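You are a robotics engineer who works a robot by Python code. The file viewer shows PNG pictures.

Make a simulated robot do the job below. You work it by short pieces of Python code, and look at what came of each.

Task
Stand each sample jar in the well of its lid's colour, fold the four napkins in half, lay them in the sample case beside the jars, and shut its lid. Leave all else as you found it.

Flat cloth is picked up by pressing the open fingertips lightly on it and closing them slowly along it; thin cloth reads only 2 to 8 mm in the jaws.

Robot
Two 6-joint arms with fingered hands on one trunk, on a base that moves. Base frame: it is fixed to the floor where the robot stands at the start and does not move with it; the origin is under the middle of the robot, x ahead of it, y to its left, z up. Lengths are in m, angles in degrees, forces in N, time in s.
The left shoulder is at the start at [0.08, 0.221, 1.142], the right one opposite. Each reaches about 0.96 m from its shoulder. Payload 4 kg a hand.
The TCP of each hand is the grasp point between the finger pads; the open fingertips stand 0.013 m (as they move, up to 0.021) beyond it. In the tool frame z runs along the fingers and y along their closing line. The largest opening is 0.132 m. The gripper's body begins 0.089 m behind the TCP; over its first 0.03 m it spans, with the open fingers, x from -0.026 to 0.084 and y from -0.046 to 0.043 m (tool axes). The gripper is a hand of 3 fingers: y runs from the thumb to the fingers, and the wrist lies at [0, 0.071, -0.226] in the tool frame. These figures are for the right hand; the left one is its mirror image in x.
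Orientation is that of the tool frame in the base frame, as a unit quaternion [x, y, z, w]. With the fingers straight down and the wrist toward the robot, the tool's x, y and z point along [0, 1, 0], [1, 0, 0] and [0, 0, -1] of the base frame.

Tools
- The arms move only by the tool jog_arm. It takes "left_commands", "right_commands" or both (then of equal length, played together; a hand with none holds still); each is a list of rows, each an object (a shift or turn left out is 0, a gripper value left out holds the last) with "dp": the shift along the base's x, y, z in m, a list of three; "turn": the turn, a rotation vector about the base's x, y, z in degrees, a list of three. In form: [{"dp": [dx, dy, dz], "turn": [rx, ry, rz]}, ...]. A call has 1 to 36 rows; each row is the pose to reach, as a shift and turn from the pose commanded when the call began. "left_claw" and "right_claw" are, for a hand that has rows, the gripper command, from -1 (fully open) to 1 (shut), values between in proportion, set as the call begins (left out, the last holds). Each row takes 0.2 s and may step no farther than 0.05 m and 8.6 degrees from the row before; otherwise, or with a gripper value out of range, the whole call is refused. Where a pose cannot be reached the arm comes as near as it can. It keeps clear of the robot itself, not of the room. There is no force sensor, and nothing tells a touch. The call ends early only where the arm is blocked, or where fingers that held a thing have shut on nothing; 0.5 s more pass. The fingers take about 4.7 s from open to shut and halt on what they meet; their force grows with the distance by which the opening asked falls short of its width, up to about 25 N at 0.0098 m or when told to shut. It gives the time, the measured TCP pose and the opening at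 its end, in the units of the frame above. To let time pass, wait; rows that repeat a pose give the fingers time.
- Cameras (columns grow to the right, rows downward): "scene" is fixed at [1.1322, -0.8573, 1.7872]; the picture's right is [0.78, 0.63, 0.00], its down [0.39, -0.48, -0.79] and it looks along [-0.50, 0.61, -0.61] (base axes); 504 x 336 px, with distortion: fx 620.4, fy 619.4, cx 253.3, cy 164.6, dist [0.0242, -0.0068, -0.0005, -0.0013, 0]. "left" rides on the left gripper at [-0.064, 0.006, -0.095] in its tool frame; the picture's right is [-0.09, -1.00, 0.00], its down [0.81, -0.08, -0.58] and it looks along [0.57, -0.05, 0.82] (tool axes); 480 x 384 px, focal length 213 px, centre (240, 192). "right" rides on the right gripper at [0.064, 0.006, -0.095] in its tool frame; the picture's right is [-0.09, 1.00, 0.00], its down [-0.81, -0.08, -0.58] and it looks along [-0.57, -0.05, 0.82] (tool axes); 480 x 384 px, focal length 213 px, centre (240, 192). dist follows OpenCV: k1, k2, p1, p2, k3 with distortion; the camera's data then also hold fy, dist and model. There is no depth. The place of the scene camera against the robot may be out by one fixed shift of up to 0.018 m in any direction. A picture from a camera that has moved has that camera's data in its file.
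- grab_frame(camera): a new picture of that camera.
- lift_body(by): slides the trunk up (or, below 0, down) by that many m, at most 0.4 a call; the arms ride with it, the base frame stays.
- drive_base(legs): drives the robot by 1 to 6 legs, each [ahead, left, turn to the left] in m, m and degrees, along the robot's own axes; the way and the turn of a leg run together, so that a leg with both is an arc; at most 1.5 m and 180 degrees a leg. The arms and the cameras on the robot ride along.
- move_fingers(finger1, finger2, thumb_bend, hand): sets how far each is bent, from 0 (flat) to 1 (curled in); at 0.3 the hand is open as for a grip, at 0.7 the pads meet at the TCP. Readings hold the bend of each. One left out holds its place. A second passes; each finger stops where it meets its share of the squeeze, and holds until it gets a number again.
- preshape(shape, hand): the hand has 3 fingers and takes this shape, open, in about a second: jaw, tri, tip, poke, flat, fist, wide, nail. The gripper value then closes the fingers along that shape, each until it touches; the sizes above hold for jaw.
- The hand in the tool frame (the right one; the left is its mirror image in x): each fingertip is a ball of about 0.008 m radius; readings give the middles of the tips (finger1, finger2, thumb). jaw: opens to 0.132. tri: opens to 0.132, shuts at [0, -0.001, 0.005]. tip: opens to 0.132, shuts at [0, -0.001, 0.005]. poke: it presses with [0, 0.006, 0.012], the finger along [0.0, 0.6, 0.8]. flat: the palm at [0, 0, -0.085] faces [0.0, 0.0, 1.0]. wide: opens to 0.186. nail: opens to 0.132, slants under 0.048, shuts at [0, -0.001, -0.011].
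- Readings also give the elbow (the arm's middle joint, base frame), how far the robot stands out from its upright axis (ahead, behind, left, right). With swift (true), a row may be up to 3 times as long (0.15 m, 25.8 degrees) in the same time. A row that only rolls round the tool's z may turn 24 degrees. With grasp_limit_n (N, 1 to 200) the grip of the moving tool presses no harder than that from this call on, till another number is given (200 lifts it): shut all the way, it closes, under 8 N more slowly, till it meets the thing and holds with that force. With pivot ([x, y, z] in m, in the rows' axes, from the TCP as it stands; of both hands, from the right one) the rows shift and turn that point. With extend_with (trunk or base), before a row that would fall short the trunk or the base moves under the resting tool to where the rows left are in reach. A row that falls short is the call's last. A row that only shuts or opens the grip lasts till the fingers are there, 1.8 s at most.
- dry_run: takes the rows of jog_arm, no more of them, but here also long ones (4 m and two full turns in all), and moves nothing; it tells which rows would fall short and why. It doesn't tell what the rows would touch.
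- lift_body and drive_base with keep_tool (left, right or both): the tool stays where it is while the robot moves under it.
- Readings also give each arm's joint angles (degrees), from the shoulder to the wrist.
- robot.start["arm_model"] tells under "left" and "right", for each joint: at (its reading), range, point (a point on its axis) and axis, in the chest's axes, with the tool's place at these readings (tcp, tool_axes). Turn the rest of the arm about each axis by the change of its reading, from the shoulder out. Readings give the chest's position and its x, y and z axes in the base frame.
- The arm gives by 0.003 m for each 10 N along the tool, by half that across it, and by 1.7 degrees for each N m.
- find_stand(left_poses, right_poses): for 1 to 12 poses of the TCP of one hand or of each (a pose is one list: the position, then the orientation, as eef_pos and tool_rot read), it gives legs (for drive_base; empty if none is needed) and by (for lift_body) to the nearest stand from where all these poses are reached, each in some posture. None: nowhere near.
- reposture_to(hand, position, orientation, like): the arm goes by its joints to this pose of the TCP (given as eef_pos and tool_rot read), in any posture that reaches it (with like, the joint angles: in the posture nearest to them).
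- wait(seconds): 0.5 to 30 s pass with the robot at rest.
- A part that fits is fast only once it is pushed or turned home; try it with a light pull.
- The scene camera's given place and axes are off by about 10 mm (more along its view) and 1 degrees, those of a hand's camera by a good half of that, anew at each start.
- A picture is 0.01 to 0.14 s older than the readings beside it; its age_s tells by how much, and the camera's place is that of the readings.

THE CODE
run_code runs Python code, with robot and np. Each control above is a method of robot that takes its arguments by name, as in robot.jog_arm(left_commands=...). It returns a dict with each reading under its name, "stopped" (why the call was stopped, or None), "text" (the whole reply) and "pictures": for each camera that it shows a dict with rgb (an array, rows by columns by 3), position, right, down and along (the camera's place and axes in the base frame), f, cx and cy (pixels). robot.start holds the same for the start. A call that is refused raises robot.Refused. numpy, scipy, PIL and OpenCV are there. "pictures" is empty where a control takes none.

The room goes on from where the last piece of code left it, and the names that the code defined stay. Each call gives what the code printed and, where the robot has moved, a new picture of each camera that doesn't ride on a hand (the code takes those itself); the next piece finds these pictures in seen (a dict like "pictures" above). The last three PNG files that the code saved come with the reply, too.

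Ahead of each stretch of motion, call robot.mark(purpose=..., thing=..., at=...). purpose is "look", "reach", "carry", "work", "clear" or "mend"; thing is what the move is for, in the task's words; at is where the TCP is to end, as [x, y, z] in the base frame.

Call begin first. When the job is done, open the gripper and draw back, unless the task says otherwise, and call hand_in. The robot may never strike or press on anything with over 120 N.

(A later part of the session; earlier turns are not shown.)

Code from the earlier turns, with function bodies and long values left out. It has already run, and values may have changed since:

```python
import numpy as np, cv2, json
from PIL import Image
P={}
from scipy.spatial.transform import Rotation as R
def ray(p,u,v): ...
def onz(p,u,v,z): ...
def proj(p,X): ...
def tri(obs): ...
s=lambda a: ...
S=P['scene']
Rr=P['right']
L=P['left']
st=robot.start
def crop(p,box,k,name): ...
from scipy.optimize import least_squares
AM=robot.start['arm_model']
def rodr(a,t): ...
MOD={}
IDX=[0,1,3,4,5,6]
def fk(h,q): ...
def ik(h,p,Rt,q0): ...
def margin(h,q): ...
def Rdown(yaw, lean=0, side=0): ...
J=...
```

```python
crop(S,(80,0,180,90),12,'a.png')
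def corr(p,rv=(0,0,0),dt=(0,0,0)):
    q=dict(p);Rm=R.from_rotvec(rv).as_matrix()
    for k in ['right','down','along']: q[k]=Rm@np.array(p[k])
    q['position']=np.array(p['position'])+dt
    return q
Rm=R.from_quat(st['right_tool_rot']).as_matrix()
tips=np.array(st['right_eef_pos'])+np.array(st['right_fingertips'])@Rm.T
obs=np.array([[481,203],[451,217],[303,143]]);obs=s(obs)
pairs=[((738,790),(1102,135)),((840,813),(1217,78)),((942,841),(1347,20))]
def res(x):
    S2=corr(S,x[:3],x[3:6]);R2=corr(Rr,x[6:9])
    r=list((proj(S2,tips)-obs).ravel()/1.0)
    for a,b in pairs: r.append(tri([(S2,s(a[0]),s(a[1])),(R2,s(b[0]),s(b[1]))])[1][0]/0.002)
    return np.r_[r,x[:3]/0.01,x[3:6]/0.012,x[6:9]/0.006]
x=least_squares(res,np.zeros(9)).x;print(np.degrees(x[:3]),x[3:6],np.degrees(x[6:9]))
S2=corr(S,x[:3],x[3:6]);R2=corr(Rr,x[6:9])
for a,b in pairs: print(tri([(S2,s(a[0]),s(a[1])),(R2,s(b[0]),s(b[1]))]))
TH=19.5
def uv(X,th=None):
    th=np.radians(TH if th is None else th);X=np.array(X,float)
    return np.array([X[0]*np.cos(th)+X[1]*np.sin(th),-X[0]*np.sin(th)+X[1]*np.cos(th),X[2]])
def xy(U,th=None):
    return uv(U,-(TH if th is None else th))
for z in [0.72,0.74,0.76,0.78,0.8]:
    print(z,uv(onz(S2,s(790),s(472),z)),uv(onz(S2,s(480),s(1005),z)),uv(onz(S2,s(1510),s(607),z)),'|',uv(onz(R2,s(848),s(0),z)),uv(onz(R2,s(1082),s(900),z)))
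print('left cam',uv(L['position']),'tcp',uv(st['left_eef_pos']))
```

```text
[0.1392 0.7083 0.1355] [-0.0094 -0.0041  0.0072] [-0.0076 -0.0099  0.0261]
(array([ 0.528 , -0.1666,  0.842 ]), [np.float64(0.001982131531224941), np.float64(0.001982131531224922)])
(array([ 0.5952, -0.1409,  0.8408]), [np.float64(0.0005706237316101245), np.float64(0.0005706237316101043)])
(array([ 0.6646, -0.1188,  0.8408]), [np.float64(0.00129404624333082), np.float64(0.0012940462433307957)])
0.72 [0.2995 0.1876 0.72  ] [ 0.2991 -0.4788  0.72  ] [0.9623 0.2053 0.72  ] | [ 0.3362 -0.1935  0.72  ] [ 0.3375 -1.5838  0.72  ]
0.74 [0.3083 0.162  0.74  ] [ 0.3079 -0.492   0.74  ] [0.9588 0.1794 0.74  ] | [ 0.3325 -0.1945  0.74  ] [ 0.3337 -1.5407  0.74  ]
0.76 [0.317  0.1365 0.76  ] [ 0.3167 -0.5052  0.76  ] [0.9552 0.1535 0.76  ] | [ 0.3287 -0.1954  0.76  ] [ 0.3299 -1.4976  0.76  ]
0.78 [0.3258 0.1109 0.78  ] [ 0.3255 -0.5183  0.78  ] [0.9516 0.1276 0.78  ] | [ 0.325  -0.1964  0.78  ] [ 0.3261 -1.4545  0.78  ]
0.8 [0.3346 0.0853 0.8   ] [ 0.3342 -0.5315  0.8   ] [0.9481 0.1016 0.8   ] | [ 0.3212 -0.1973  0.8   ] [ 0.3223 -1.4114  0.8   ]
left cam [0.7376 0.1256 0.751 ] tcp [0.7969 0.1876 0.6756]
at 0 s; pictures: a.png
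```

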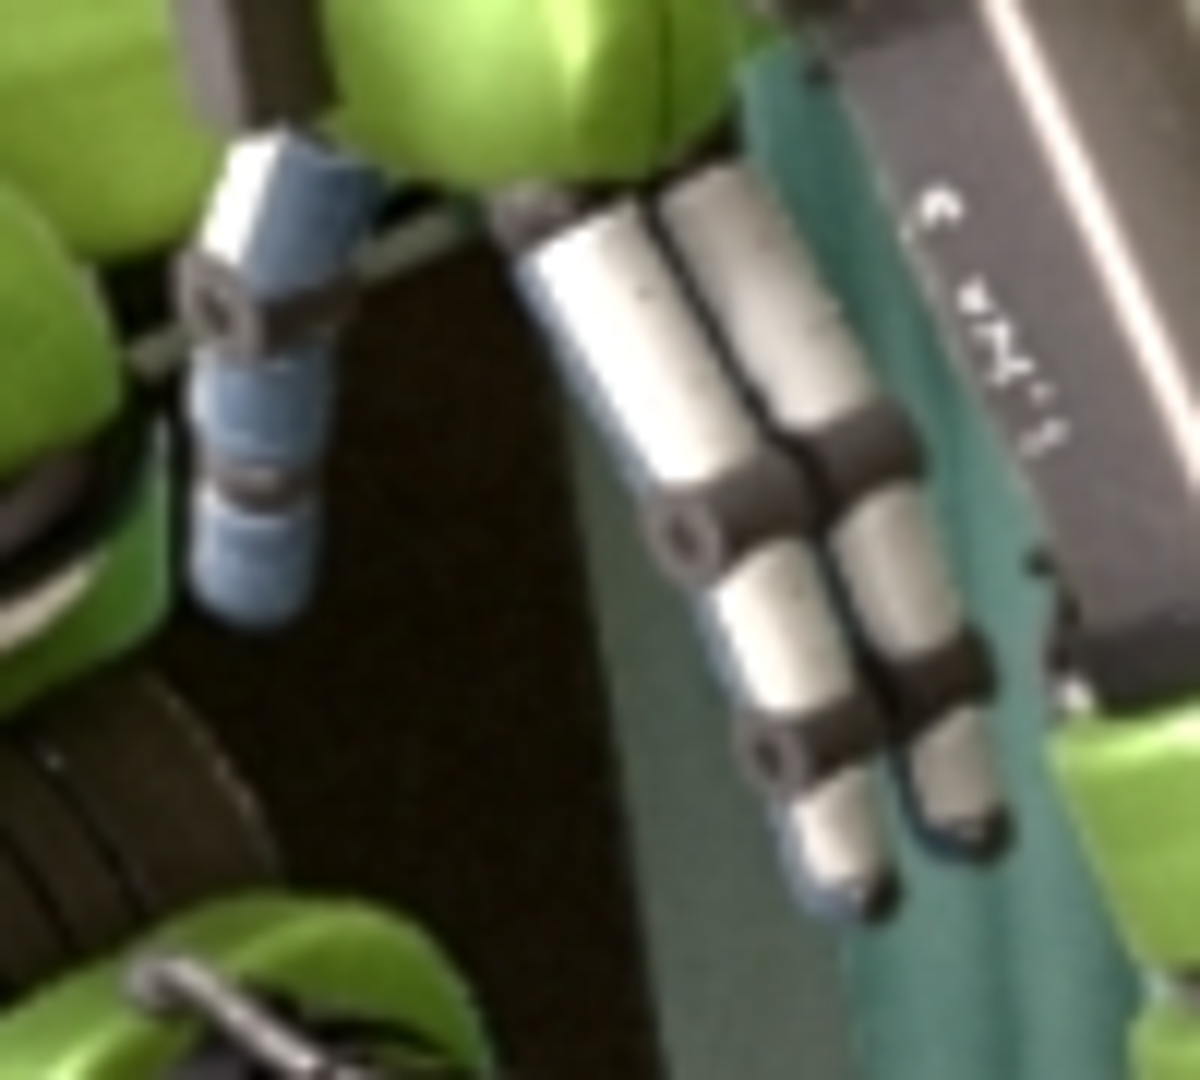

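```python
from scipy.spatial.transform import Slerp
STATE={'r':robot.start}
def upd(r):
    STATE['r']=r; return r
def cur(h):
    r=STATE['r'];return np.array(r[h+'_eef_pos'],float),R.from_quat(r[h+'_tool_rot']).as_matrix()
def qcur(h): return np.array(STATE['r'][h+'_joint angles'],float)
def chest():
    r=STATE['r'];return np.array(r['chest position'],float),np.array(r['chest axes'],float).T
CMD={h:cur(h) for h in ['left','right']}
def resync(h=None):
    for k in ([h] if h else ['left','right']): CMD[k]=cur(k)
def rows_of(h,poses):
    p0,R0=CMD[h]
    return [dict(dp=[float(a) for a in (p-p0)],turn=[float(a) for a in np.degrees(R.from_matrix(Rm@R0.T).as_rotvec())]) for p,Rm in poses]
def dense(way,blend=0.03,n=60):
    # way: list of (p,R); polyline with rounded corners
    pts=[]
    for i in range(len(way)-1):
        (a,Ra),(b,Rb)=way[i],way[i+1]
        rv=R.from_matrix(Rb@Ra.T).as_rotvec()
        m=max(2,int(max(np.linalg.norm(b-a)/0.002,np.degrees(np.linalg.norm(rv))/0.35)))
        for t in np.arange(m)/m: pts.append((a+t*(b-a),R.from_rotvec(t*rv).as_matrix()@Ra))
    pts.append(way[-1])
    k=int(blend/0.002)
    if k<1 or len(way)<3: return pts
    Pp=np.array([p for p,_ in pts]);Q=R.from_matrix(np.array([r for _,r in pts])).as_quat()
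    for i in range(1,len(Q)):
        if Q[i]@Q[i-1]<0:Q[i]*=-1
    out=[]
    for i in range(len(pts)):
        w=min(k,i,len(pts)-1-i)
        q=Q[i-w:i+w+1].mean(0)
        out.append((Pp[i-w:i+w+1].mean(0),R.from_quat(q/np.linalg.norm(q)).as_matrix()))
    return out
def sample(pts,step=0.04,ang=7.5,ease=True,N=None):
    c=[0]
    for (a,Ra),(b,Rb) in zip(pts[:-1],pts[1:]):
        c.append(c[-1]+max(np.linalg.norm(b-a)/step,np.degrees(R.from_matrix(Rb@Ra.T).magnitude())/ang,1e-9))
    c=np.array(c);tot=c[-1]
    if N is None: N=max(1,int(np.ceil(tot+(1.5 if ease and tot>1 else 0))))
    w=np.ones(N)
    if ease and N>=4: w[0]=0.55;w[-1]=0.3;w[-2]=0.7
    t=np.cumsum(w)/w.sum()*tot
    out=[]
    for x in t:
        i=min(max(np.searchsorted(c,x),1),len(c)-1);f=np.clip((x-c[i-1])/(c[i]-c[i-1]),0,1)
        (a,Ra),(b,Rb)=pts[i-1],pts[i]
        out.append((a+f*(b-a),R.from_rotvec(f*R.from_matrix(Rb@Ra.T).as_rotvec()).as_matrix()@Ra))
    return out
def path(h,way,blend=0.03,**k): return sample(dense([CMD[h]]+list(way),blend),**k)
def joints_along(h,poses,q=None):
    c,A=chest();q=qcur(h) if q is None else q;out=[]
    for p,Rm in poses:
        q,e=ik(h,A.T@(p-c),A.T@Rm,q);out.append((q,e))
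    return out
def brief(r,hs=('left','right')):
    print('t',r['time_s'],'stopped',r['stopped'],'base',r['robot x, y, heading'],'chest',r['chest position'])
    for h in hs: print(' ',h,'uv',uv(r[h+'_eef_pos']),'w',r[h+'_grip_width'],'q',r[h+'_joint angles'],'err',np.round(np.array(r[h+'_eef_pos'])-CMD[h][0],4),round(np.degrees(R.from_matrix(cur(h)[1]@CMD[h][1].T).magnitude()),1))
def play(left=None,right=None,lc=None,rc=None,quiet=False,**kw):
    n=max(len(left or []),len(right or []))
    seq={h:(list(x)+[x[-1]]*(n-len(x))) for h,x in (('left',left),('right',right)) if x}
    for i in range(0,n,36):
        a=dict(kw)
        for h,x in seq.items():
            a[h+'_commands']=rows_of(h,x[i:i+36])
            cl=lc if h=='left' else rc
            if cl is not None and i==0:a[h+'_claw']=float(cl)
        r=upd(robot.jog_arm(**a))
        for h,x in seq.items(): CMD[h]=x[i:i+36][-1]
        if r['stopped']:
            print('STOPPED',r['text']);
            for h in seq: resync(h)
            break
    if not quiet: brief(r,tuple(seq))
    return r
def RT(yaw,lean=0,side=0): return Rdown(yaw+TH,lean,side)
# stand study
u0,v0,zc=0.15,-0.40,1.34
J=dict(blue=(0.55,0.04),black=(0.63,0.05),yellow=(0.48,-0.09),white=(0.60,-0.22),orange=(0.87,-0.03),wg=(0.44,-0.335),wk=(0.44,-0.42),wr=(0.66,-0.335),wb=(0.66,-0.42))
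for yaw in [-135,-150]:
  for n,(u,v) in J.items():
    for z in [0.84,0.97]:
        q,e=ik('left',np.array([u-u0,v-v0,z-zc]),Rdown(yaw),[0,20,0,90,-30,-80,-130])
        print(yaw,n,z,np.round(q),round(e,3),'elbow',np.round(fk('left',q)[2][3]+[u0,v0,zc],2))
```

```text
-135 blue 0.84 [  32.   -7.    0.  120.   -9.  -74. -168.] 0.0 elbow [ 0.22 -0.18  0.96]
-135 blue 0.97 [  32.    4.    0.  134.   -9.  -98. -171.] 0.0 elbow [ 0.28 -0.15  0.97]
-135 black 0.84 [  27.    4.    0.  108.  -12.  -74. -163.] 0.0 elbow [ 0.29 -0.15  0.97]
-135 black 0.97 [  27.   13.    0.  121.  -12.  -95. -167.] 0.0 elbow [ 0.34 -0.12  0.98]
-135 yellow 0.84 [  11.  -26.    0.  135.  -22.  -76. -147.] 0.0 elbow [ 0.1  -0.2   0.99]
-135 yellow 0.97 [  10.  -10.    0.  147.  -23. -105. -158.] 0.019 elbow [ 0.2  -0.18  0.96]
-135 white 0.84 [ -16.   -5.    0.  118.  -34.  -91. -127.] 0.0 elbow [ 0.23 -0.18  0.96]
-135 white 0.97 [ -16.    6.    0.  131.  -37. -110. -141.] 0.0 elbow [ 0.3  -0.2   0.97]
-135 orange 0.84 [  10.   37.    0.   59.  -24.  -64. -140.] 0.0 elbow [ 0.48 -0.14  1.07]
-135 orange 0.97 [  10.   41.    0.   74.  -22.  -82. -148.] 0.0 elbow [ 0.5  -0.13  1.08]
-135 wg 0.84 [ -52.  -16.    0.  129.  -43. -111. -100.] 0.0 elbow [ 0.18 -0.13  0.97]
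-135 wg 0.97 [ -49.  -14.    0.  147.  -46. -115. -116.] 0.042 elbow [ 0.19 -0.14  0.97]
-135 wk 0.84 [ -60.   -7.    0.  120.  -43. -115.  -94.] 0.009 elbow [ 0.22 -0.18  0.96]
-135 wk 0.97 [ -59.   -6.    0.  138.  -48. -115. -109.] 0.061 elbow [ 0.23 -0.18  0.96]
-135 wr 0.84 [ -28.   10.    0.  101.  -38.  -96. -116.] 0.0 elbow [ 0.32 -0.23  0.98]
-135 wr 0.97 [ -28.   18.    0.  113.  -41. -112. -130.] 0.0 elbow [ 0.36 -0.25  1.  ]
-135 wb 0.84 [ -37.   17.    0.   92.  -40.  -99. -108.] 0.0 elbow [ 0.34 -0.27  0.99]
-135 wb 0.97 [ -37.   24.    0.  104.  -44. -114. -122.] 0.0 elbow [ 0.38 -0.29  1.01]
-150 blue 0.84 [  29.   -8.    0.  121.   -8.  -72. -172.] 0.034 elbow [ 0.21 -0.19  0.96]
-150 blue 0.97 [  32.    3.    0.  134.   -3.  -97. -172.] 0.041 elbow [ 0.27 -0.15  0.97]
-150 black 0.84 [  27.    3.    0.  109.   -6.  -72. -172.] 0.021 elbow [ 0.28 -0.15  0.97]
-150 black 0.97 [  28.   13.    0.  121.   -4.  -94. -172.] 0.028 elbow [ 0.33 -0.12  0.98]
-150 yellow 0.84 [  16.  -27.    0.  136.  -10.  -70. -166.] 0.0 elbow [ 0.1  -0.22  0.99]
-150 yellow 0.97 [  15.  -10.    0.  147.  -10. -103. -171.] 0.025 elbow [ 0.2  -0.19  0.96]
-150 white 0.84 [ -14.   -7.    0.  120.  -26.  -83. -140.] 0.0 elbow [ 0.22 -0.18  0.96]
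-150 white 0.97 [ -14.    4.    0.  134.  -27. -105. -151.] 0.0 elbow [ 0.29 -0.19  0.97]
-150 orange 0.84 [  11.   36.    0.   62.  -14.  -60. -158.] 0.0 elbow [ 0.47 -0.13  1.06]
-150 orange 0.97 [  11.   40.    0.   76.  -12.  -78. -163.] 0.0 elbow [ 0.49 -0.13  1.08]
-150 wg 0.84 [ -52.  -19.    0.  131.  -40. -101. -110.] 0.0 elbow [ 0.17 -0.11  0.97]
-150 wg 0.97 [ -51.  -11.    0.  147.  -45. -115. -128.] 0.017 elbow [ 0.2  -0.15  0.97]
-150 wk 0.84 [ -61.   -8.    0.  121.  -42. -109. -105.] 0.0 elbow [ 0.22 -0.17  0.96]
-150 wk 0.97 [ -61.   -4.    0.  138.  -48. -115. -120.] 0.034 elbow [ 0.23 -0.19  0.96]
-150 wr 0.84 [ -27.    7.    0.  104.  -33.  -88. -129.] 0.0 elbow [ 0.3  -0.22  0.97]
-150 wr 0.97 [ -27.   16.    0.  116.  -34. -105. -140.] 0.0 elbow [ 0.35 -0.24  0.99]
-150 wb 0.84 [ -37.   14.    0.   96.  -36.  -91. -120.] 0.0 elbow [ 0.33 -0.26  0.99]
-150 wb 0.97 [ -37.   22.    0.  108.  -38. -107. -132.] 0.0 elbow [ 0.37 -0.28  1.01]
at 0 s; pictures: none, as the robot has not moved
```

```python
J=dict(blue=(0.55,0.04),yellow=(0.48,-0.09),orange=(0.87,-0.03),wg=(0.44,-0.335),wk=(0.44,-0.42),wb=(0.66,-0.42))
for (u0,v0,zc) in [(0.10,-0.40,1.38),(0.12,-0.45,1.40),(0.14,-0.45,1.44),(0.10,-0.35,1.38)]:
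  print(u0,v0,zc)
  for n,(u,v) in J.items():
    az=np.degrees(np.arctan2(v-v0-0.22,u-u0-0.08)); yaw=np.clip(az-150,-175,-100)
    o=[]
    for z in [0.84,0.96]:
        q,e=ik('left',np.array([u-u0,v-v0,z-zc]),Rdown(yaw),[0,20,0,90,-30,-80,-130]);o.append((np.round(q).tolist(),round(e,3)))
    print('  ',n,round(yaw),o)
```

```text
0.1 -0.4 1.38
   blue -119 [([25.0, -1.0, 0.0, 107.0, -23.0, -74.0, -144.0], np.float64(0.0)), ([25.0, 6.0, 0.0, 121.0, -22.0, -92.0, -152.0], np.float64(0.0))]
   yellow -133 [([9.0, -19.0, 0.0, 124.0, -24.0, -73.0, -142.0], np.float64(0.0)), ([9.0, -11.0, 0.0, 139.0, -23.0, -94.0, -151.0], np.float64(0.0))]
   orange -138 [([9.0, 58.0, 0.0, 12.0, -33.0, -40.0, -127.0], np.float64(0.001)), ([9.0, 48.0, 0.0, 52.0, -22.0, -67.0, -144.0], np.float64(0.0))]
   wg -175 [([-40.0, -19.0, 0.0, 124.0, -28.0, -76.0, -135.0], np.float64(0.0)), ([-40.0, -12.0, 0.0, 140.0, -27.0, -96.0, -146.0], np.float64(0.0))]
   wk -175 [([-52.0, -10.0, 0.0, 116.0, -33.0, -83.0, -126.0], np.float64(0.0)), ([-52.0, -3.0, 0.0, 131.0, -33.0, -101.0, -138.0], np.float64(0.0))]
   wb -175 [([-31.0, 16.0, 0.0, 86.0, -24.0, -70.0, -142.0], np.float64(0.0)), ([-31.0, 21.0, 0.0, 100.0, -22.0, -87.0, -150.0], np.float64(0.0))]
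0.12 -0.45 1.4
   blue -112 [([32.0, 1.0, 0.0, 102.0, -23.0, -70.0, -143.0], np.float64(0.0)), ([32.0, 6.0, 0.0, 117.0, -22.0, -89.0, -151.0], np.float64(0.0))]
   yellow -123 [([18.0, -19.0, 0.0, 121.0, -25.0, -70.0, -140.0], np.float64(0.0)), ([18.0, -13.0, 0.0, 137.0, -23.0, -90.0, -149.0], np.float64(0.0))]
   orange -133 [([13.0, 56.0, 0.0, 12.0, -34.0, -38.0, -125.0], np.float64(0.003)), ([13.0, 46.0, 0.0, 52.0, -23.0, -66.0, -143.0], np.float64(0.0))]
   wg -174 [([-33.0, -27.0, 0.0, 126.0, -26.0, -68.0, -137.0], np.float64(0.0)), ([-33.0, -22.0, 0.0, 143.0, -24.0, -89.0, -147.0], np.float64(0.0))]
   wk -175 [([-49.0, -18.0, 0.0, 120.0, -32.0, -78.0, -126.0], np.float64(0.0)), ([-49.0, -12.0, 0.0, 136.0, -31.0, -97.0, -138.0], np.float64(0.0))]
   wb -172 [([-27.0, 9.0, 0.0, 92.0, -23.0, -68.0, -143.0], np.float64(0.0)), ([-27.0, 14.0, 0.0, 106.0, -21.0, -86.0, -151.0], np.float64(0.0))]
0.14 -0.45 1.44
   blue -111 [([33.0, -2.0, 0.0, 98.0, -25.0, -64.0, -140.0], np.float64(0.0)), ([33.0, 1.0, 0.0, 115.0, -22.0, -83.0, -148.0], np.float64(0.0))]
   yellow -122 [([19.0, -22.0, 0.0, 116.0, -27.0, -64.0, -136.0], np.float64(0.0)), ([19.0, -19.0, 0.0, 134.0, -24.0, -83.0, -145.0], np.float64(0.0))]
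   orange -133 [([14.0, 53.0, 0.0, 12.0, -37.0, -35.0, -121.0], np.float64(0.005)), ([14.0, 42.0, 0.0, 54.0, -23.0, -63.0, -142.0], np.float64(0.0))]
   wg -175 [([-36.0, -30.0, 0.0, 121.0, -28.0, -62.0, -132.0], np.float64(0.0)), ([-36.0, -28.0, 0.0, 140.0, -25.0, -81.0, -142.0], np.float64(0.0))]
   wk -175 [([-52.0, -20.0, 0.0, 115.0, -34.0, -74.0, -119.0], np.float64(0.0)), ([-52.0, -17.0, 0.0, 133.0, -33.0, -91.0, -131.0], np.float64(0.0))]
   wb -173 [([-28.0, 6.0, 0.0, 89.0, -24.0, -63.0, -140.0], np.float64(0.0)), ([-28.0, 9.0, 0.0, 106.0, -22.0, -81.0, -148.0], np.float64(0.0))]
0.1 -0.35 1.38
   blue -125 [([19.0, -4.0, 0.0, 111.0, -23.0, -74.0, -144.0], np.float64(0.0)), ([19.0, 3.0, 0.0, 125.0, -22.0, -93.0, -152.0], np.float64(0.0))]
   yellow -142 [([-1.0, -20.0, 0.0, 125.0, -25.0, -73.0, -141.0], np.float64(0.0)), ([-1.0, -13.0, 0.0, 141.0, -24.0, -94.0, -150.0], np.float64(0.0))]
   orange -142 [([5.0, 50.0, 0.0, 28.0, -29.0, -47.0, -133.0], np.float64(0.0)), ([5.0, 46.0, 0.0, 56.0, -22.0, -69.0, -145.0], np.float64(0.0))]
   wg -175 [([-48.0, -14.0, 0.0, 120.0, -31.0, -81.0, -129.0], np.float64(0.0)), ([-48.0, -7.0, 0.0, 135.0, -31.0, -100.0, -141.0], np.float64(0.0))]
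   wk -175 [([-57.0, -4.0, 0.0, 110.0, -35.0, -86.0, -122.0], np.float64(0.0)), ([-57.0, 3.0, 0.0, 124.0, -35.0, -103.0, -134.0], np.float64(0.0))]
   wb -175 [([-36.0, 20.0, 0.0, 80.0, -26.0, -70.0, -137.0], np.float64(0.0)), ([-36.0, 24.0, 0.0, 94.0, -25.0, -87.0, -145.0], np.float64(0.0))]
at 0 s; pictures: none, as the robot has not moved
```

```python
def fkb(h,q):
    c,A=chest();p,Rm,pts=fk(h,q);return c+A@p,A@Rm,pts@A.T+c
def jpath(h,qs,n=40):
    # dense Cartesian poses along joint-space polyline (list of joint vectors)
    out=[]
    for a,b in zip(qs[:-1],qs[1:]):
        for t in np.linspace(0,1,n,endpoint=False): out.append(fkb(h,a+t*(b-a))[:2])
    out.append(fkb(h,qs[-1])[:2]);return out
HP=np.array([[0.028,0.082,0.013],[-0.028,0.082,0.013],[0,-0.084,0.013],[-0.084,0.03,-0.089],[-0.084,-0.03,-0.089],[-0.084,0,-0.12],[0.026,0,-0.1]])
p0,R0=CMD['left']
p1=p0+xy([0,0.05,0.02]); p2=p0+xy([-0.06,0.05,0.22])
c,A=chest()
q2,e=ik('left',A.T@(p2-c),A.T@R0,qcur('left'));print(q2,e)
Rl=R.from_rotvec([0,np.radians(-10),0]).as_matrix()
q3,e=ik('left',np.array([0.38,0.40,-0.24]),Rdown(-125),[20,10,0,120,-22,-95,-150]);print(q3,e)
w=[(p1,R0)]
# after the step outward go by joints
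q1,e=ik('left',A.T@(p1-c),A.T@R0,qcur('left'))
q2=q1+np.array([0,2,0,34,0,8,-15.]);
way=[(p1,R0)]+[fkb('left',q1+(q2-q1)*t)[:2] for t in (0.5,1)]+[fkb('left',q2+(q3-q2)*t)[:2] for t in np.linspace(0,1,9)[1:]]
ps=path('left',way,blend=0.02)
for (p,Rm),(q,e) in zip(ps,joints_along('left',ps)):
    H=np.array([uv(x) for x in p+HP@Rm.T])
    print(uv(p),np.round(q),round(e,4),'vmin %.3f vmax %.3f zmin %.3f'%(H[:,1].min(),H[:,1].max(),H[:,2].min()),'elb',uv(fkb('left',q)[2][3]))
print(robot.dry_run(left_commands=rows_of('left',ps))['text'])
```

```text
[  23.0501   26.163     0.      108.87    -19.7267 -115.      -34.7894] 0.10649997402301704
[  22.7284   13.1955    0.      147.      -25.0881 -115.     -168.6015] 0.03534045005636922
[0.7969 0.208  0.6837] [  20.   37.    0.   67.  -14. -113.  -21.] 0.0 vmin 0.119 vmax 0.236 zmin 0.635 elb [0.4068 0.1824 0.8666]
[0.8015 0.2361 0.7081] [  22.   38.    0.   70.  -14. -114.  -25.] 0.0 vmin 0.147 vmax 0.265 zmin 0.657 elb [0.4077 0.1947 0.8678]
[0.8147 0.2348 0.7455] [  22.   37.    0.   76.  -15. -114.  -27.] 0.0 vmin 0.147 vmax 0.267 zmin 0.689 elb [0.407  0.1946 0.867 ]
[0.8281 0.2327 0.7829] [  22.   38.    0.   80.  -15. -113.  -29.] 0.0 vmin 0.147 vmax 0.267 zmin 0.722 elb [0.4085 0.1947 0.8685]
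[0.8413 0.2305 0.8204] [  23.   38.    0.   84.  -15. -111.  -31.] 0.0 vmin 0.147 vmax 0.267 zmin 0.756 elb [0.4118 0.1952 0.8717]
[0.8468 0.228  0.8596] [  22.   39.    0.   89.  -15. -110.  -33.] 0.0 vmin 0.146 vmax 0.267 zmin 0.792 elb [0.4122 0.1951 0.8721]
[0.8473 0.2254 0.8993] [  22.   39.    0.   94.  -15. -109.  -35.] 0.0 vmin 0.146 vmax 0.267 zmin 0.830 elb [0.4121 0.1948 0.872 ]
[0.8479 0.2228 0.939 ] [  22.   39.    0.   98.  -15. -108.  -37.] 0.0 vmin 0.146 vmax 0.267 zmin 0.868 elb [0.4141 0.195  0.8739]
[0.846  0.2191 0.977 ] [  23.   39.    0.  102.  -14. -107.  -40.] 0.0 vmin 0.146 vmax 0.266 zmin 0.907 elb [0.4164 0.1957 0.8763]
[0.8303 0.2121 0.9739] [  23.   38.    0.  105.  -15. -107.  -48.] 0.0 vmin 0.135 vmax 0.265 zmin 0.908 elb [0.4093 0.1956 0.8693]
[0.8137 0.2056 0.9661] [  23.   36.    0.  108.  -16. -107.  -56.] 0.0 vmin 0.124 vmax 0.264 zmin 0.905 elb [0.4017 0.1952 0.8622]
[0.7952 0.2007 0.9577] [  23.   35.    0.  111.  -16. -108.  -64.] 0.0 vmin 0.117 vmax 0.264 zmin 0.901 elb [0.3935 0.1949 0.855 ]
[0.7762 0.1965 0.9491] [  23.   33.    0.  113.  -17. -109.  -72.] 0.0 vmin 0.111 vmax 0.264 zmin 0.898 elb [0.3854 0.1944 0.8483]
[0.7558 0.1943 0.9403] [  23.   31.    0.  116.  -18. -109.  -80.] 0.0 vmin 0.108 vmax 0.265 zmin 0.895 elb [0.3769 0.1941 0.8417]
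[0.7349 0.1927 0.9316] [  23.   30.    0.  119.  -18. -110.  -88.] 0.0 vmin 0.108 vmax 0.266 zmin 0.891 elb [0.3683 0.1936 0.8353]
[0.7129 0.1934 0.9231] [  23.   28.    0.  122.  -19. -110.  -96.] 0.0 vmin 0.110 vmax 0.268 zmin 0.888 elb [0.3596 0.1933 0.8292]
[0.6906 0.1947 0.9149] [  23.   27.    0.  124.  -20. -111. -104.] 0.0 vmin 0.111 vmax 0.269 zmin 0.885 elb [0.3505 0.1926 0.8232]
[0.6675 0.1982 0.9074] [  23.   25.    0.  127.  -20. -111. -112.] 0.0 vmin 0.113 vmax 0.272 zmin 0.883 elb [0.3414 0.1923 0.8177]
[0.6444 0.2024 0.9002] [  23.   23.    0.  130.  -21. -112. -120.] 0.0 vmin 0.116 vmax 0.281 zmin 0.881 elb [0.3319 0.1917 0.8122]
[0.6209 0.2086 0.8943] [  23.   22.    0.  133.  -22. -112. -128.] 0.0 vmin 0.122 vmax 0.292 zmin 0.874 elb [0.3226 0.1913 0.8072]
[0.5973 0.2153 0.8889] [  23.   20.    0.  136.  -22. -113. -136.] 0.0 vmin 0.130 vmax 0.301 zmin 0.866 elb [0.3126 0.1906 0.8021]
[0.5739 0.2238 0.8851] [  23.   18.    0.  138.  -23. -113. -144.] 0.0 vmin 0.141 vmax 0.311 zmin 0.860 elb [0.3031 0.1902 0.7977]
[0.5506 0.2327 0.8819] [  23.   17.    0.  141.  -24. -114. -152.] 0.0 vmin 0.154 vmax 0.319 zmin 0.856 elb [0.2926 0.1895 0.7932]
[0.5277 0.2429 0.8806] [  23.   15.    0.  144.  -24. -115. -161.] 0.0 vmin 0.169 vmax 0.327 zmin 0.856 elb [0.2829 0.1891 0.7894]
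[0.5118 0.2501 0.88  ] [  23.   14.    0.  146.  -25. -115. -166.] 0.0 vmin 0.180 vmax 0.331 zmin 0.856 elb [0.2752 0.1886 0.7865]
[0.5049 0.2533 0.8797] [  23.   13.    0.  147.  -25. -115. -169.] 0.0 vmin 0.185 vmax 0.333 zmin 0.856 elb [0.2715 0.1883 0.7852]
every row is in reach
left fingertips at the last pose, as now bent (base frame): [[0.338, 0.355, 0.866], [0.358, 0.341, 0.866], [0.434, 0.468, 0.887]]
at 0 s; pictures: scene
```

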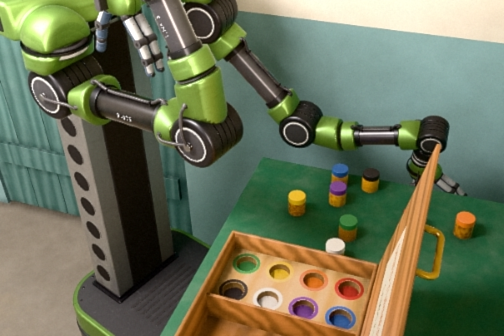

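```python
q2=q1+np.array([1,1,0,24,0,5,-14.]); q3=np.array([24,14,0,126,-24,-99,-152.])
way=[(p1,R0)]+[fkb('left',q1+(q2-q1)*t)[:2] for t in (0.5,1)]+[fkb('left',q2+(q3-q2)*t)[:2] for t in np.linspace(0,1,9)[1:]]
ps=path('left',way,blend=0.02)
mn=[]
for (p,Rm) in ps:
    H=np.array([uv(x) for x in p+HP@Rm.T]); mn.append([H[:,1].min(),H[:,1].max(),H[:,2].min()])
print(np.array(mn).T)
print(uv(ps[-1][0]),ps[-1][1])
assert np.array(mn)[1:,0].min()>0.115 and np.array(mn)[:,1].max()<0.37
robot.mark(purpose='reach',thing='sample jars',at=[float(a) for a in ps[-1][0]+[0,0,0.24]])
r=play(left=ps)
r=upd(robot.lift_body(by=0.24));resync();brief(r)
def shot(c,name=None,k=3):
    p=robot.grab_frame(camera=c)['pictures'][c]
    if name: Image.fromarray(p['rgb']).resize((p['rgb'].shape[1]*k,p['rgb'].shape[0]*k),Image.BICUBIC).save(name)
    return p
L1=shot('left','l.png');R1=shot('right','r.png')
```

```text
[[0.1178 0.1471 0.1497 0.1513 0.1528 0.1545 0.1567 0.149  0.1388 0.131  0.1255 0.1225 0.1223 0.1244 0.1284 0.1288 0.1323 0.1379 0.1464 0.1569 0.1698 0.1798
  0.1843]
 [0.2354 0.2651 0.2687 0.2707 0.2728 0.2748 0.2764 0.2763 0.2762 0.2767 0.2776 0.2789 0.2808 0.283  0.2861 0.2893 0.2934 0.3039 0.3148 0.3247 0.334  0.3398
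  0.342 ]
 [0.6342 0.6549 0.6857 0.717  0.751  0.7864 0.8163 0.8144 0.8116 0.8089 0.8064 0.804  0.802  0.8001 0.7988 0.7976 0.7972 0.7969 0.7943 0.789  0.7861 0.7849
  0.7845]]
[0.6033 0.2609 0.8074] [[ 0.8864 -0.4484  0.1149]
 [-0.4557 -0.8889  0.0468]
 [ 0.0812 -0.0939 -0.9923]]
t 5.8 stopped None base [-0.0013, 0.0018, -0.4] chest [0.003, 0.0006, 1.1416]
  left uv [0.6031 0.2607 0.8087] w 0.1318 q [24.1, 14.0, 0.0, 126.7, -23.9, -99.4, -152.3] err [-0.0001 -0.0003  0.0013] 0.2
t 9.2 stopped None base [-0.0013, 0.0018, -0.4] chest [0.0033, 0.0006, 1.3822]
  left uv [0.6027 0.2605 1.0476] w 0.1318 q [24.1, 13.7, 0.0, 126.7, -23.8, -99.3, -152.2] err [0. 0. 0.] 0.0
  right uv [ 0.1916 -0.2815  1.4961] w 0.1318 q [-4.1, 86.6, 0.0, 119.2, -2.9, 114.4, 2.0] err [0. 0. 0.] 0.0
at 9 s; pictures: scene, l.png, r.png
```

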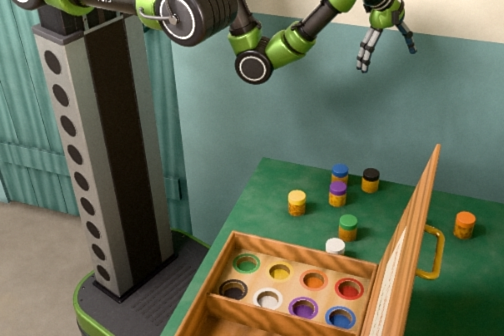

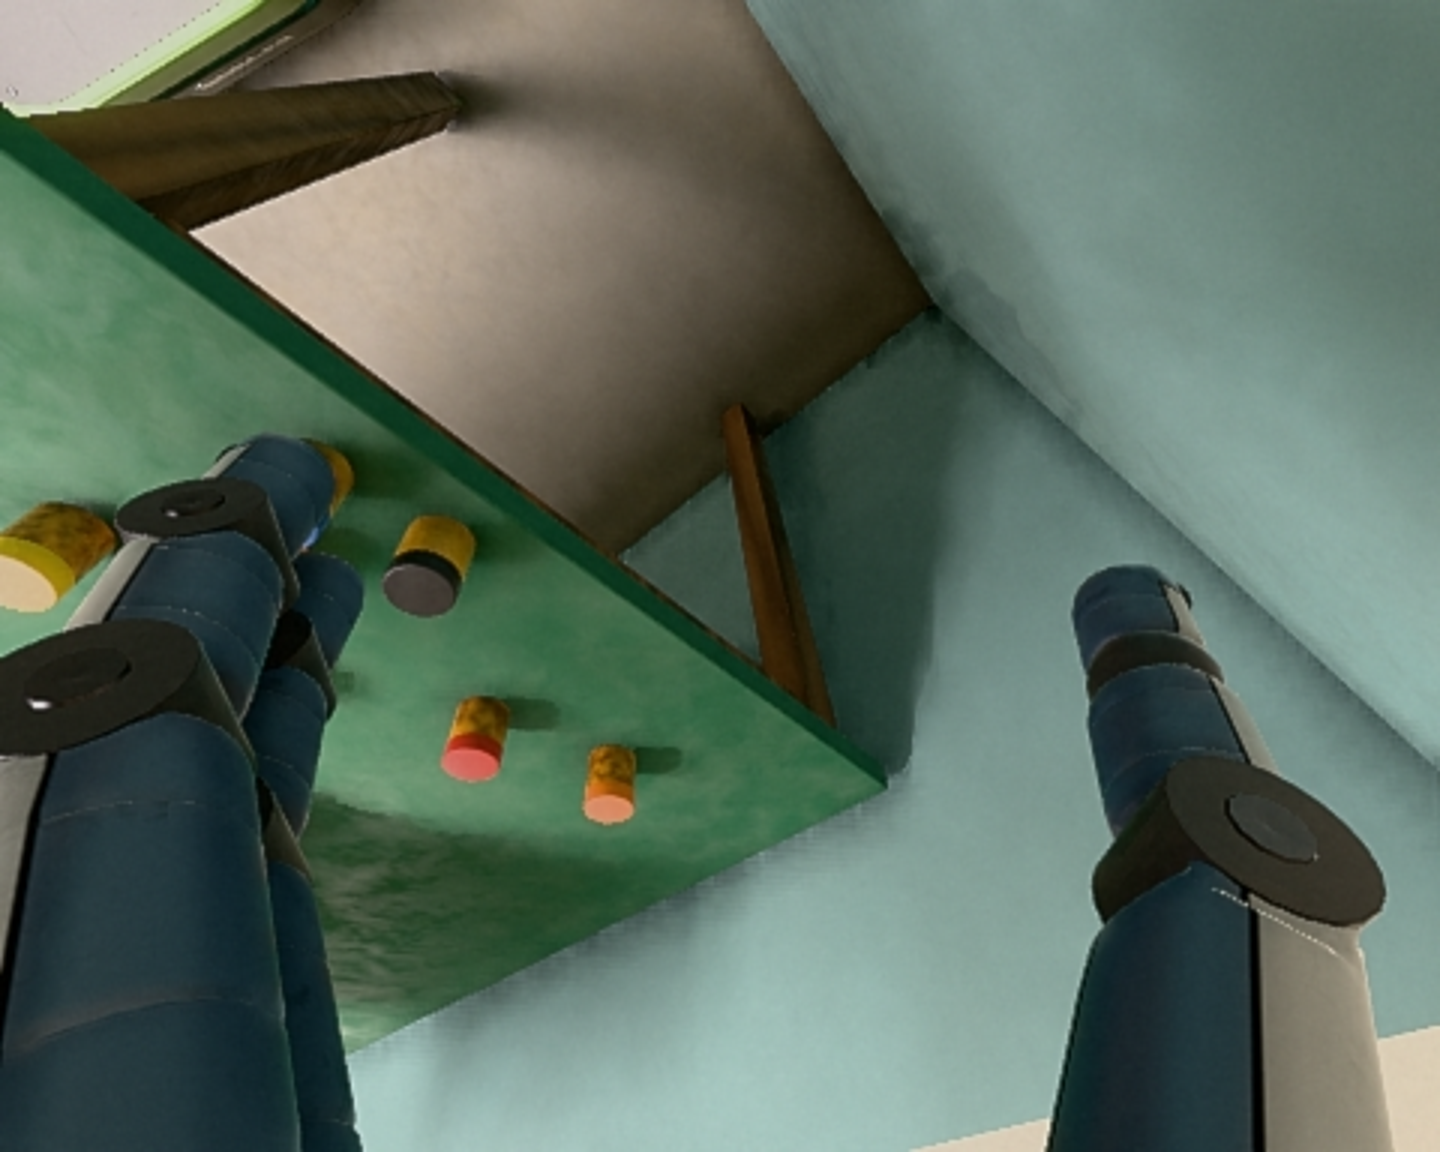

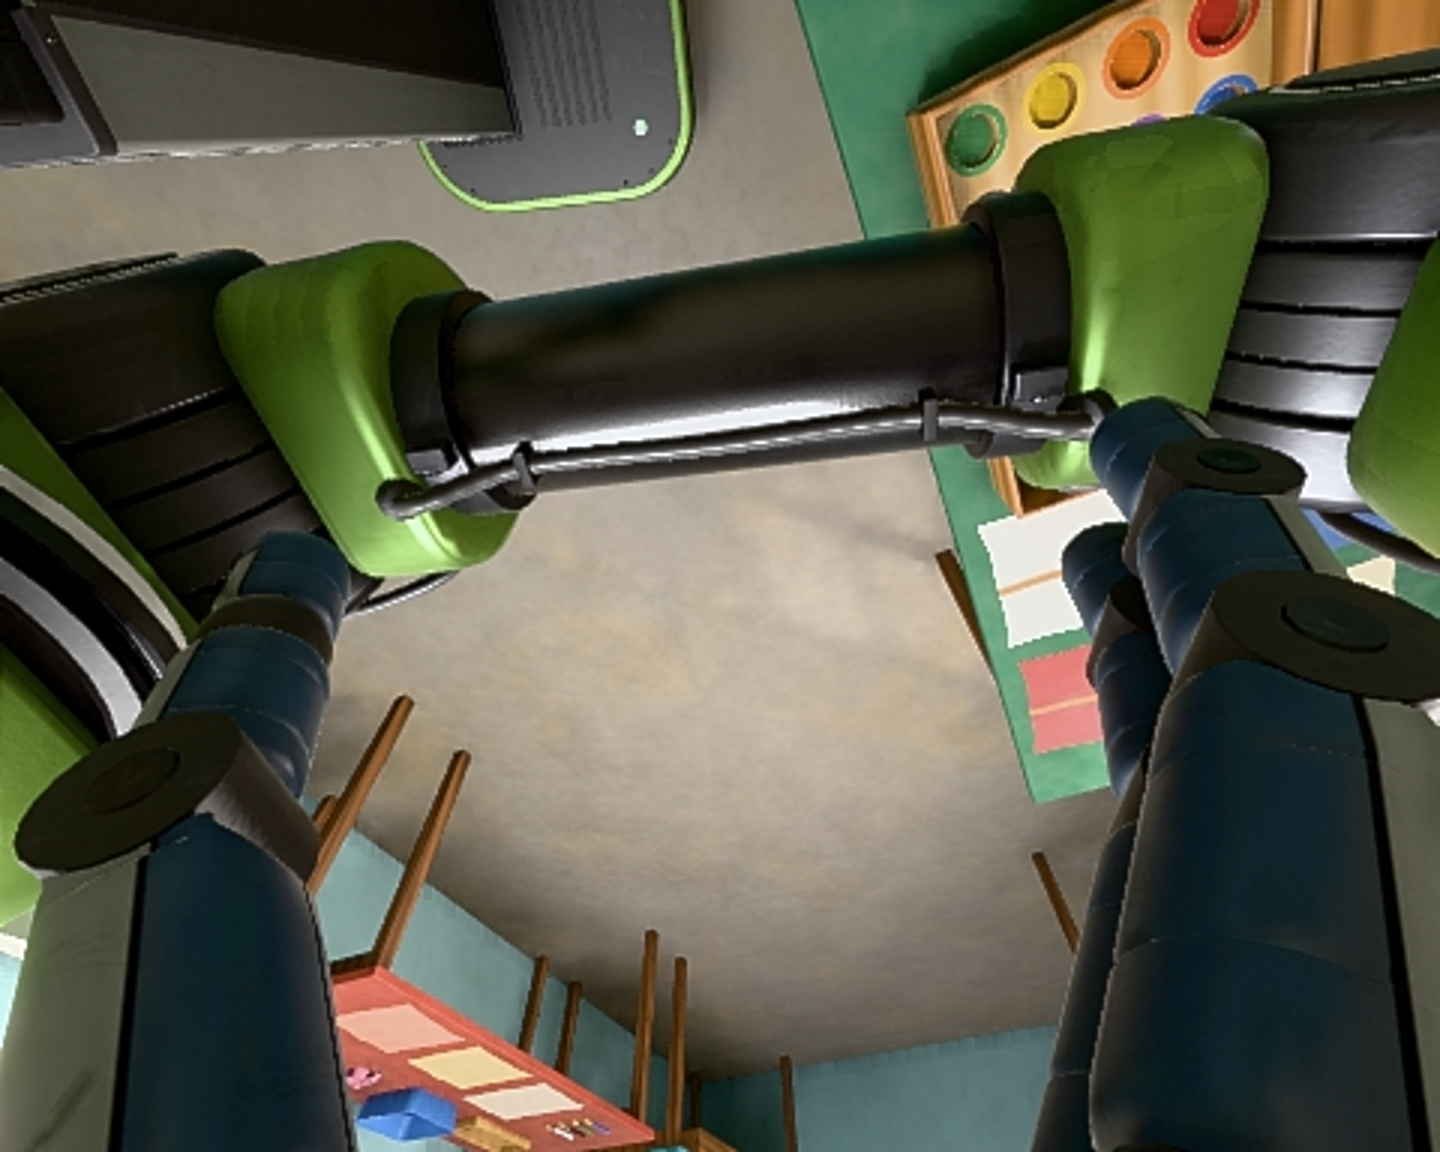

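```python
def T3(*o):
    X,e=tri([(p,s(a),s(b)) for p,a,b in o]);return uv(X),np.round(e,4)
print('white c1',T3((Rr,1047,633),(R1,977,526)))
print('white c2',T3((Rr,1076,767),(R1,1008,648)))
print('red c',T3((Rr,1086,784),(R1,1019,662)))
print('case corner',T3((Rr,990,111),(R1,907,115)))
print('yellow well',T3((Rr,1217,78),(R1,1055,95)))
for n,a,b in [('black',(1113,519),(421,589)),('orange',(1397,651),(609,808)),('yellow',(891,586),(14,584))]:
    print(n,T3((S2,*a),(L1,*b)))
for z in [0.78,0.8]:
    print(z,'edge',uv(onz(L1,s(0),s(150),z)),uv(onz(L1,s(886),s(786),z)),uv(onz(L1,s(352),s(1050),z)),'front',uv(onz(R1,s(797),s(0),z)),uv(onz(R1,s(1033),s(802),z)))
print('legs',uv(onz(L1,s(438),s(72),0)),uv(onz(L1,s(462),s(105),0)),uv(onz(L1,s(738),s(405),0)),uv(onz(R1,s(945),s(551),0)))
print('wall',uv(onz(L1,s(747),s(0),0)),uv(onz(L1,s(935),s(305),0)),uv(onz(L1,s(620),s(555),0)))
for n,a in dict(basefront=(692,100),baseside=(500,210),baserear=(422,150),c=(670,178)).items():
    print(n,onz(R1,s(a[0]),s(a[1]),0.2),onz(R1,s(a[0]),s(a[1]),0.3))
print(tri([(Rr,s(624),s(128)),(R1,s(641),s(127))]))
```

```text
white c1 (array([ 0.3577, -0.8071,  0.7931]), array([0.0006, 0.0006]))
white c2 (array([ 0.3547, -1.0554,  0.8007]), array([0.0013, 0.0013]))
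red c (array([ 0.3625, -1.0874,  0.8074]), array([0.0006, 0.0006]))
case corner (array([ 0.3908, -0.2931,  0.8065]), array([0.0001, 0.0001]))
yellow well (array([ 0.5142, -0.3329,  0.8389]), array([0.0007, 0.0007]))
black (array([0.6284, 0.0392, 0.8553]), array([0.0015, 0.0015]))
orange (array([ 0.8586, -0.0575,  0.8595]), array([0.0024, 0.0024]))
yellow (array([ 0.4819, -0.1007,  0.8544]), array([0.0004, 0.0004]))
0.78 edge [0.3867 0.0641 0.78  ] [1.1354 0.0595 0.78  ] [ 1.1354 -0.9958  0.78  ] front [ 0.3256 -0.1653  0.78  ] [ 0.3261 -1.5269  0.78  ]
0.8 edge [0.3955 0.0775 0.8   ] [1.1022 0.0731 0.8   ] [ 1.1021 -0.9229  0.8   ] front [ 0.3229 -0.1668  0.8   ] [ 0.3235 -1.4948  0.8   ]
legs [0.384  0.0586 0.    ] [0.4263 0.0518 0.    ] [1.0364 0.0458 0.    ] [ 0.3915 -1.4338  0.    ]
wall [0.6046 0.4244 0.    ] [1.1324 0.4222 0.    ] [ 1.1283 -0.3776  0.    ]
basefront [ 0.2352 -0.096   0.2   ] [ 0.2385 -0.099   0.3   ]
baseside [-0.1462 -0.2285  0.2   ] [-0.1155 -0.222   0.3   ]
baserear [-0.2591 -0.1232  0.2   ] [-0.2203 -0.1243  0.3   ]
c [ 0.1812 -0.207   0.2   ] [ 0.1883 -0.202   0.3   ]
(array([ 0.144 , -0.1263,  0.2351]), [np.float64(0.00013651309587684344), np.float64(0.00013651309587685867)])
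at 9 s; pictures: none, as the robot has not moved
```

```python
def drive_to(u,v,hd=None,**kw):
    b=np.array(STATE['r']['robot x, y, heading'],float)
    A=np.array(STATE['r']['chest axes']);h0=np.degrees(np.arctan2(A[0][1],A[0][0]))
    hd=TH if hd is None else hd
    t=xy([u,v,0])[:2]-b[:2];dth=hd-h0;m=np.radians(h0+dth/2)
    k=np.sinc(np.radians(dth)/2/np.pi)
    leg=[float((t[0]*np.cos(m)+t[1]*np.sin(m))/k),float((-t[0]*np.sin(m)+t[1]*np.cos(m))/k),float(dth)]
    print('leg',leg)
    r=upd(robot.drive_base(legs=[leg],**kw));resync();brief(r);print('base uv',uv([*r['robot x, y, heading'][:2],0]),r['chest axes']);return r
robot.mark(purpose='reach',thing='sample jars',at=[float(a) for a in xy([0.61,0.07,1.05])])
r=drive_to(0.13,-0.38)
L2=shot('left','l.png');R2_=shot('right','r.png')
```

```text
leg [0.19438830832116036, -0.3562066887993556, 19.5]
t 12.5 stopped None base [0.2468, -0.3102, 19.4] chest [0.2484, -0.3059, 1.3819]
  left uv [0.6122 0.0716 1.0482] w 0.1318 q [24.1, 13.7, 0.0, 126.9, -23.8, -99.4, -152.3] err [0. 0. 0.] 0.0
  right uv [ 0.4009 -0.5748  1.4968] w 0.1318 q [-4.2, 86.8, 0.0, 119.1, -2.9, 114.2, 2.0] err [0. 0. 0.] 0.0
base uv [ 0.1291 -0.3748  0.    ] [[0.9448, 0.3276, -0.0024], [-0.3276, 0.9448, -0.0008], [0.002, 0.0016, 1.0]]
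at 13 s; pictures: scene, l.png, r.png
```

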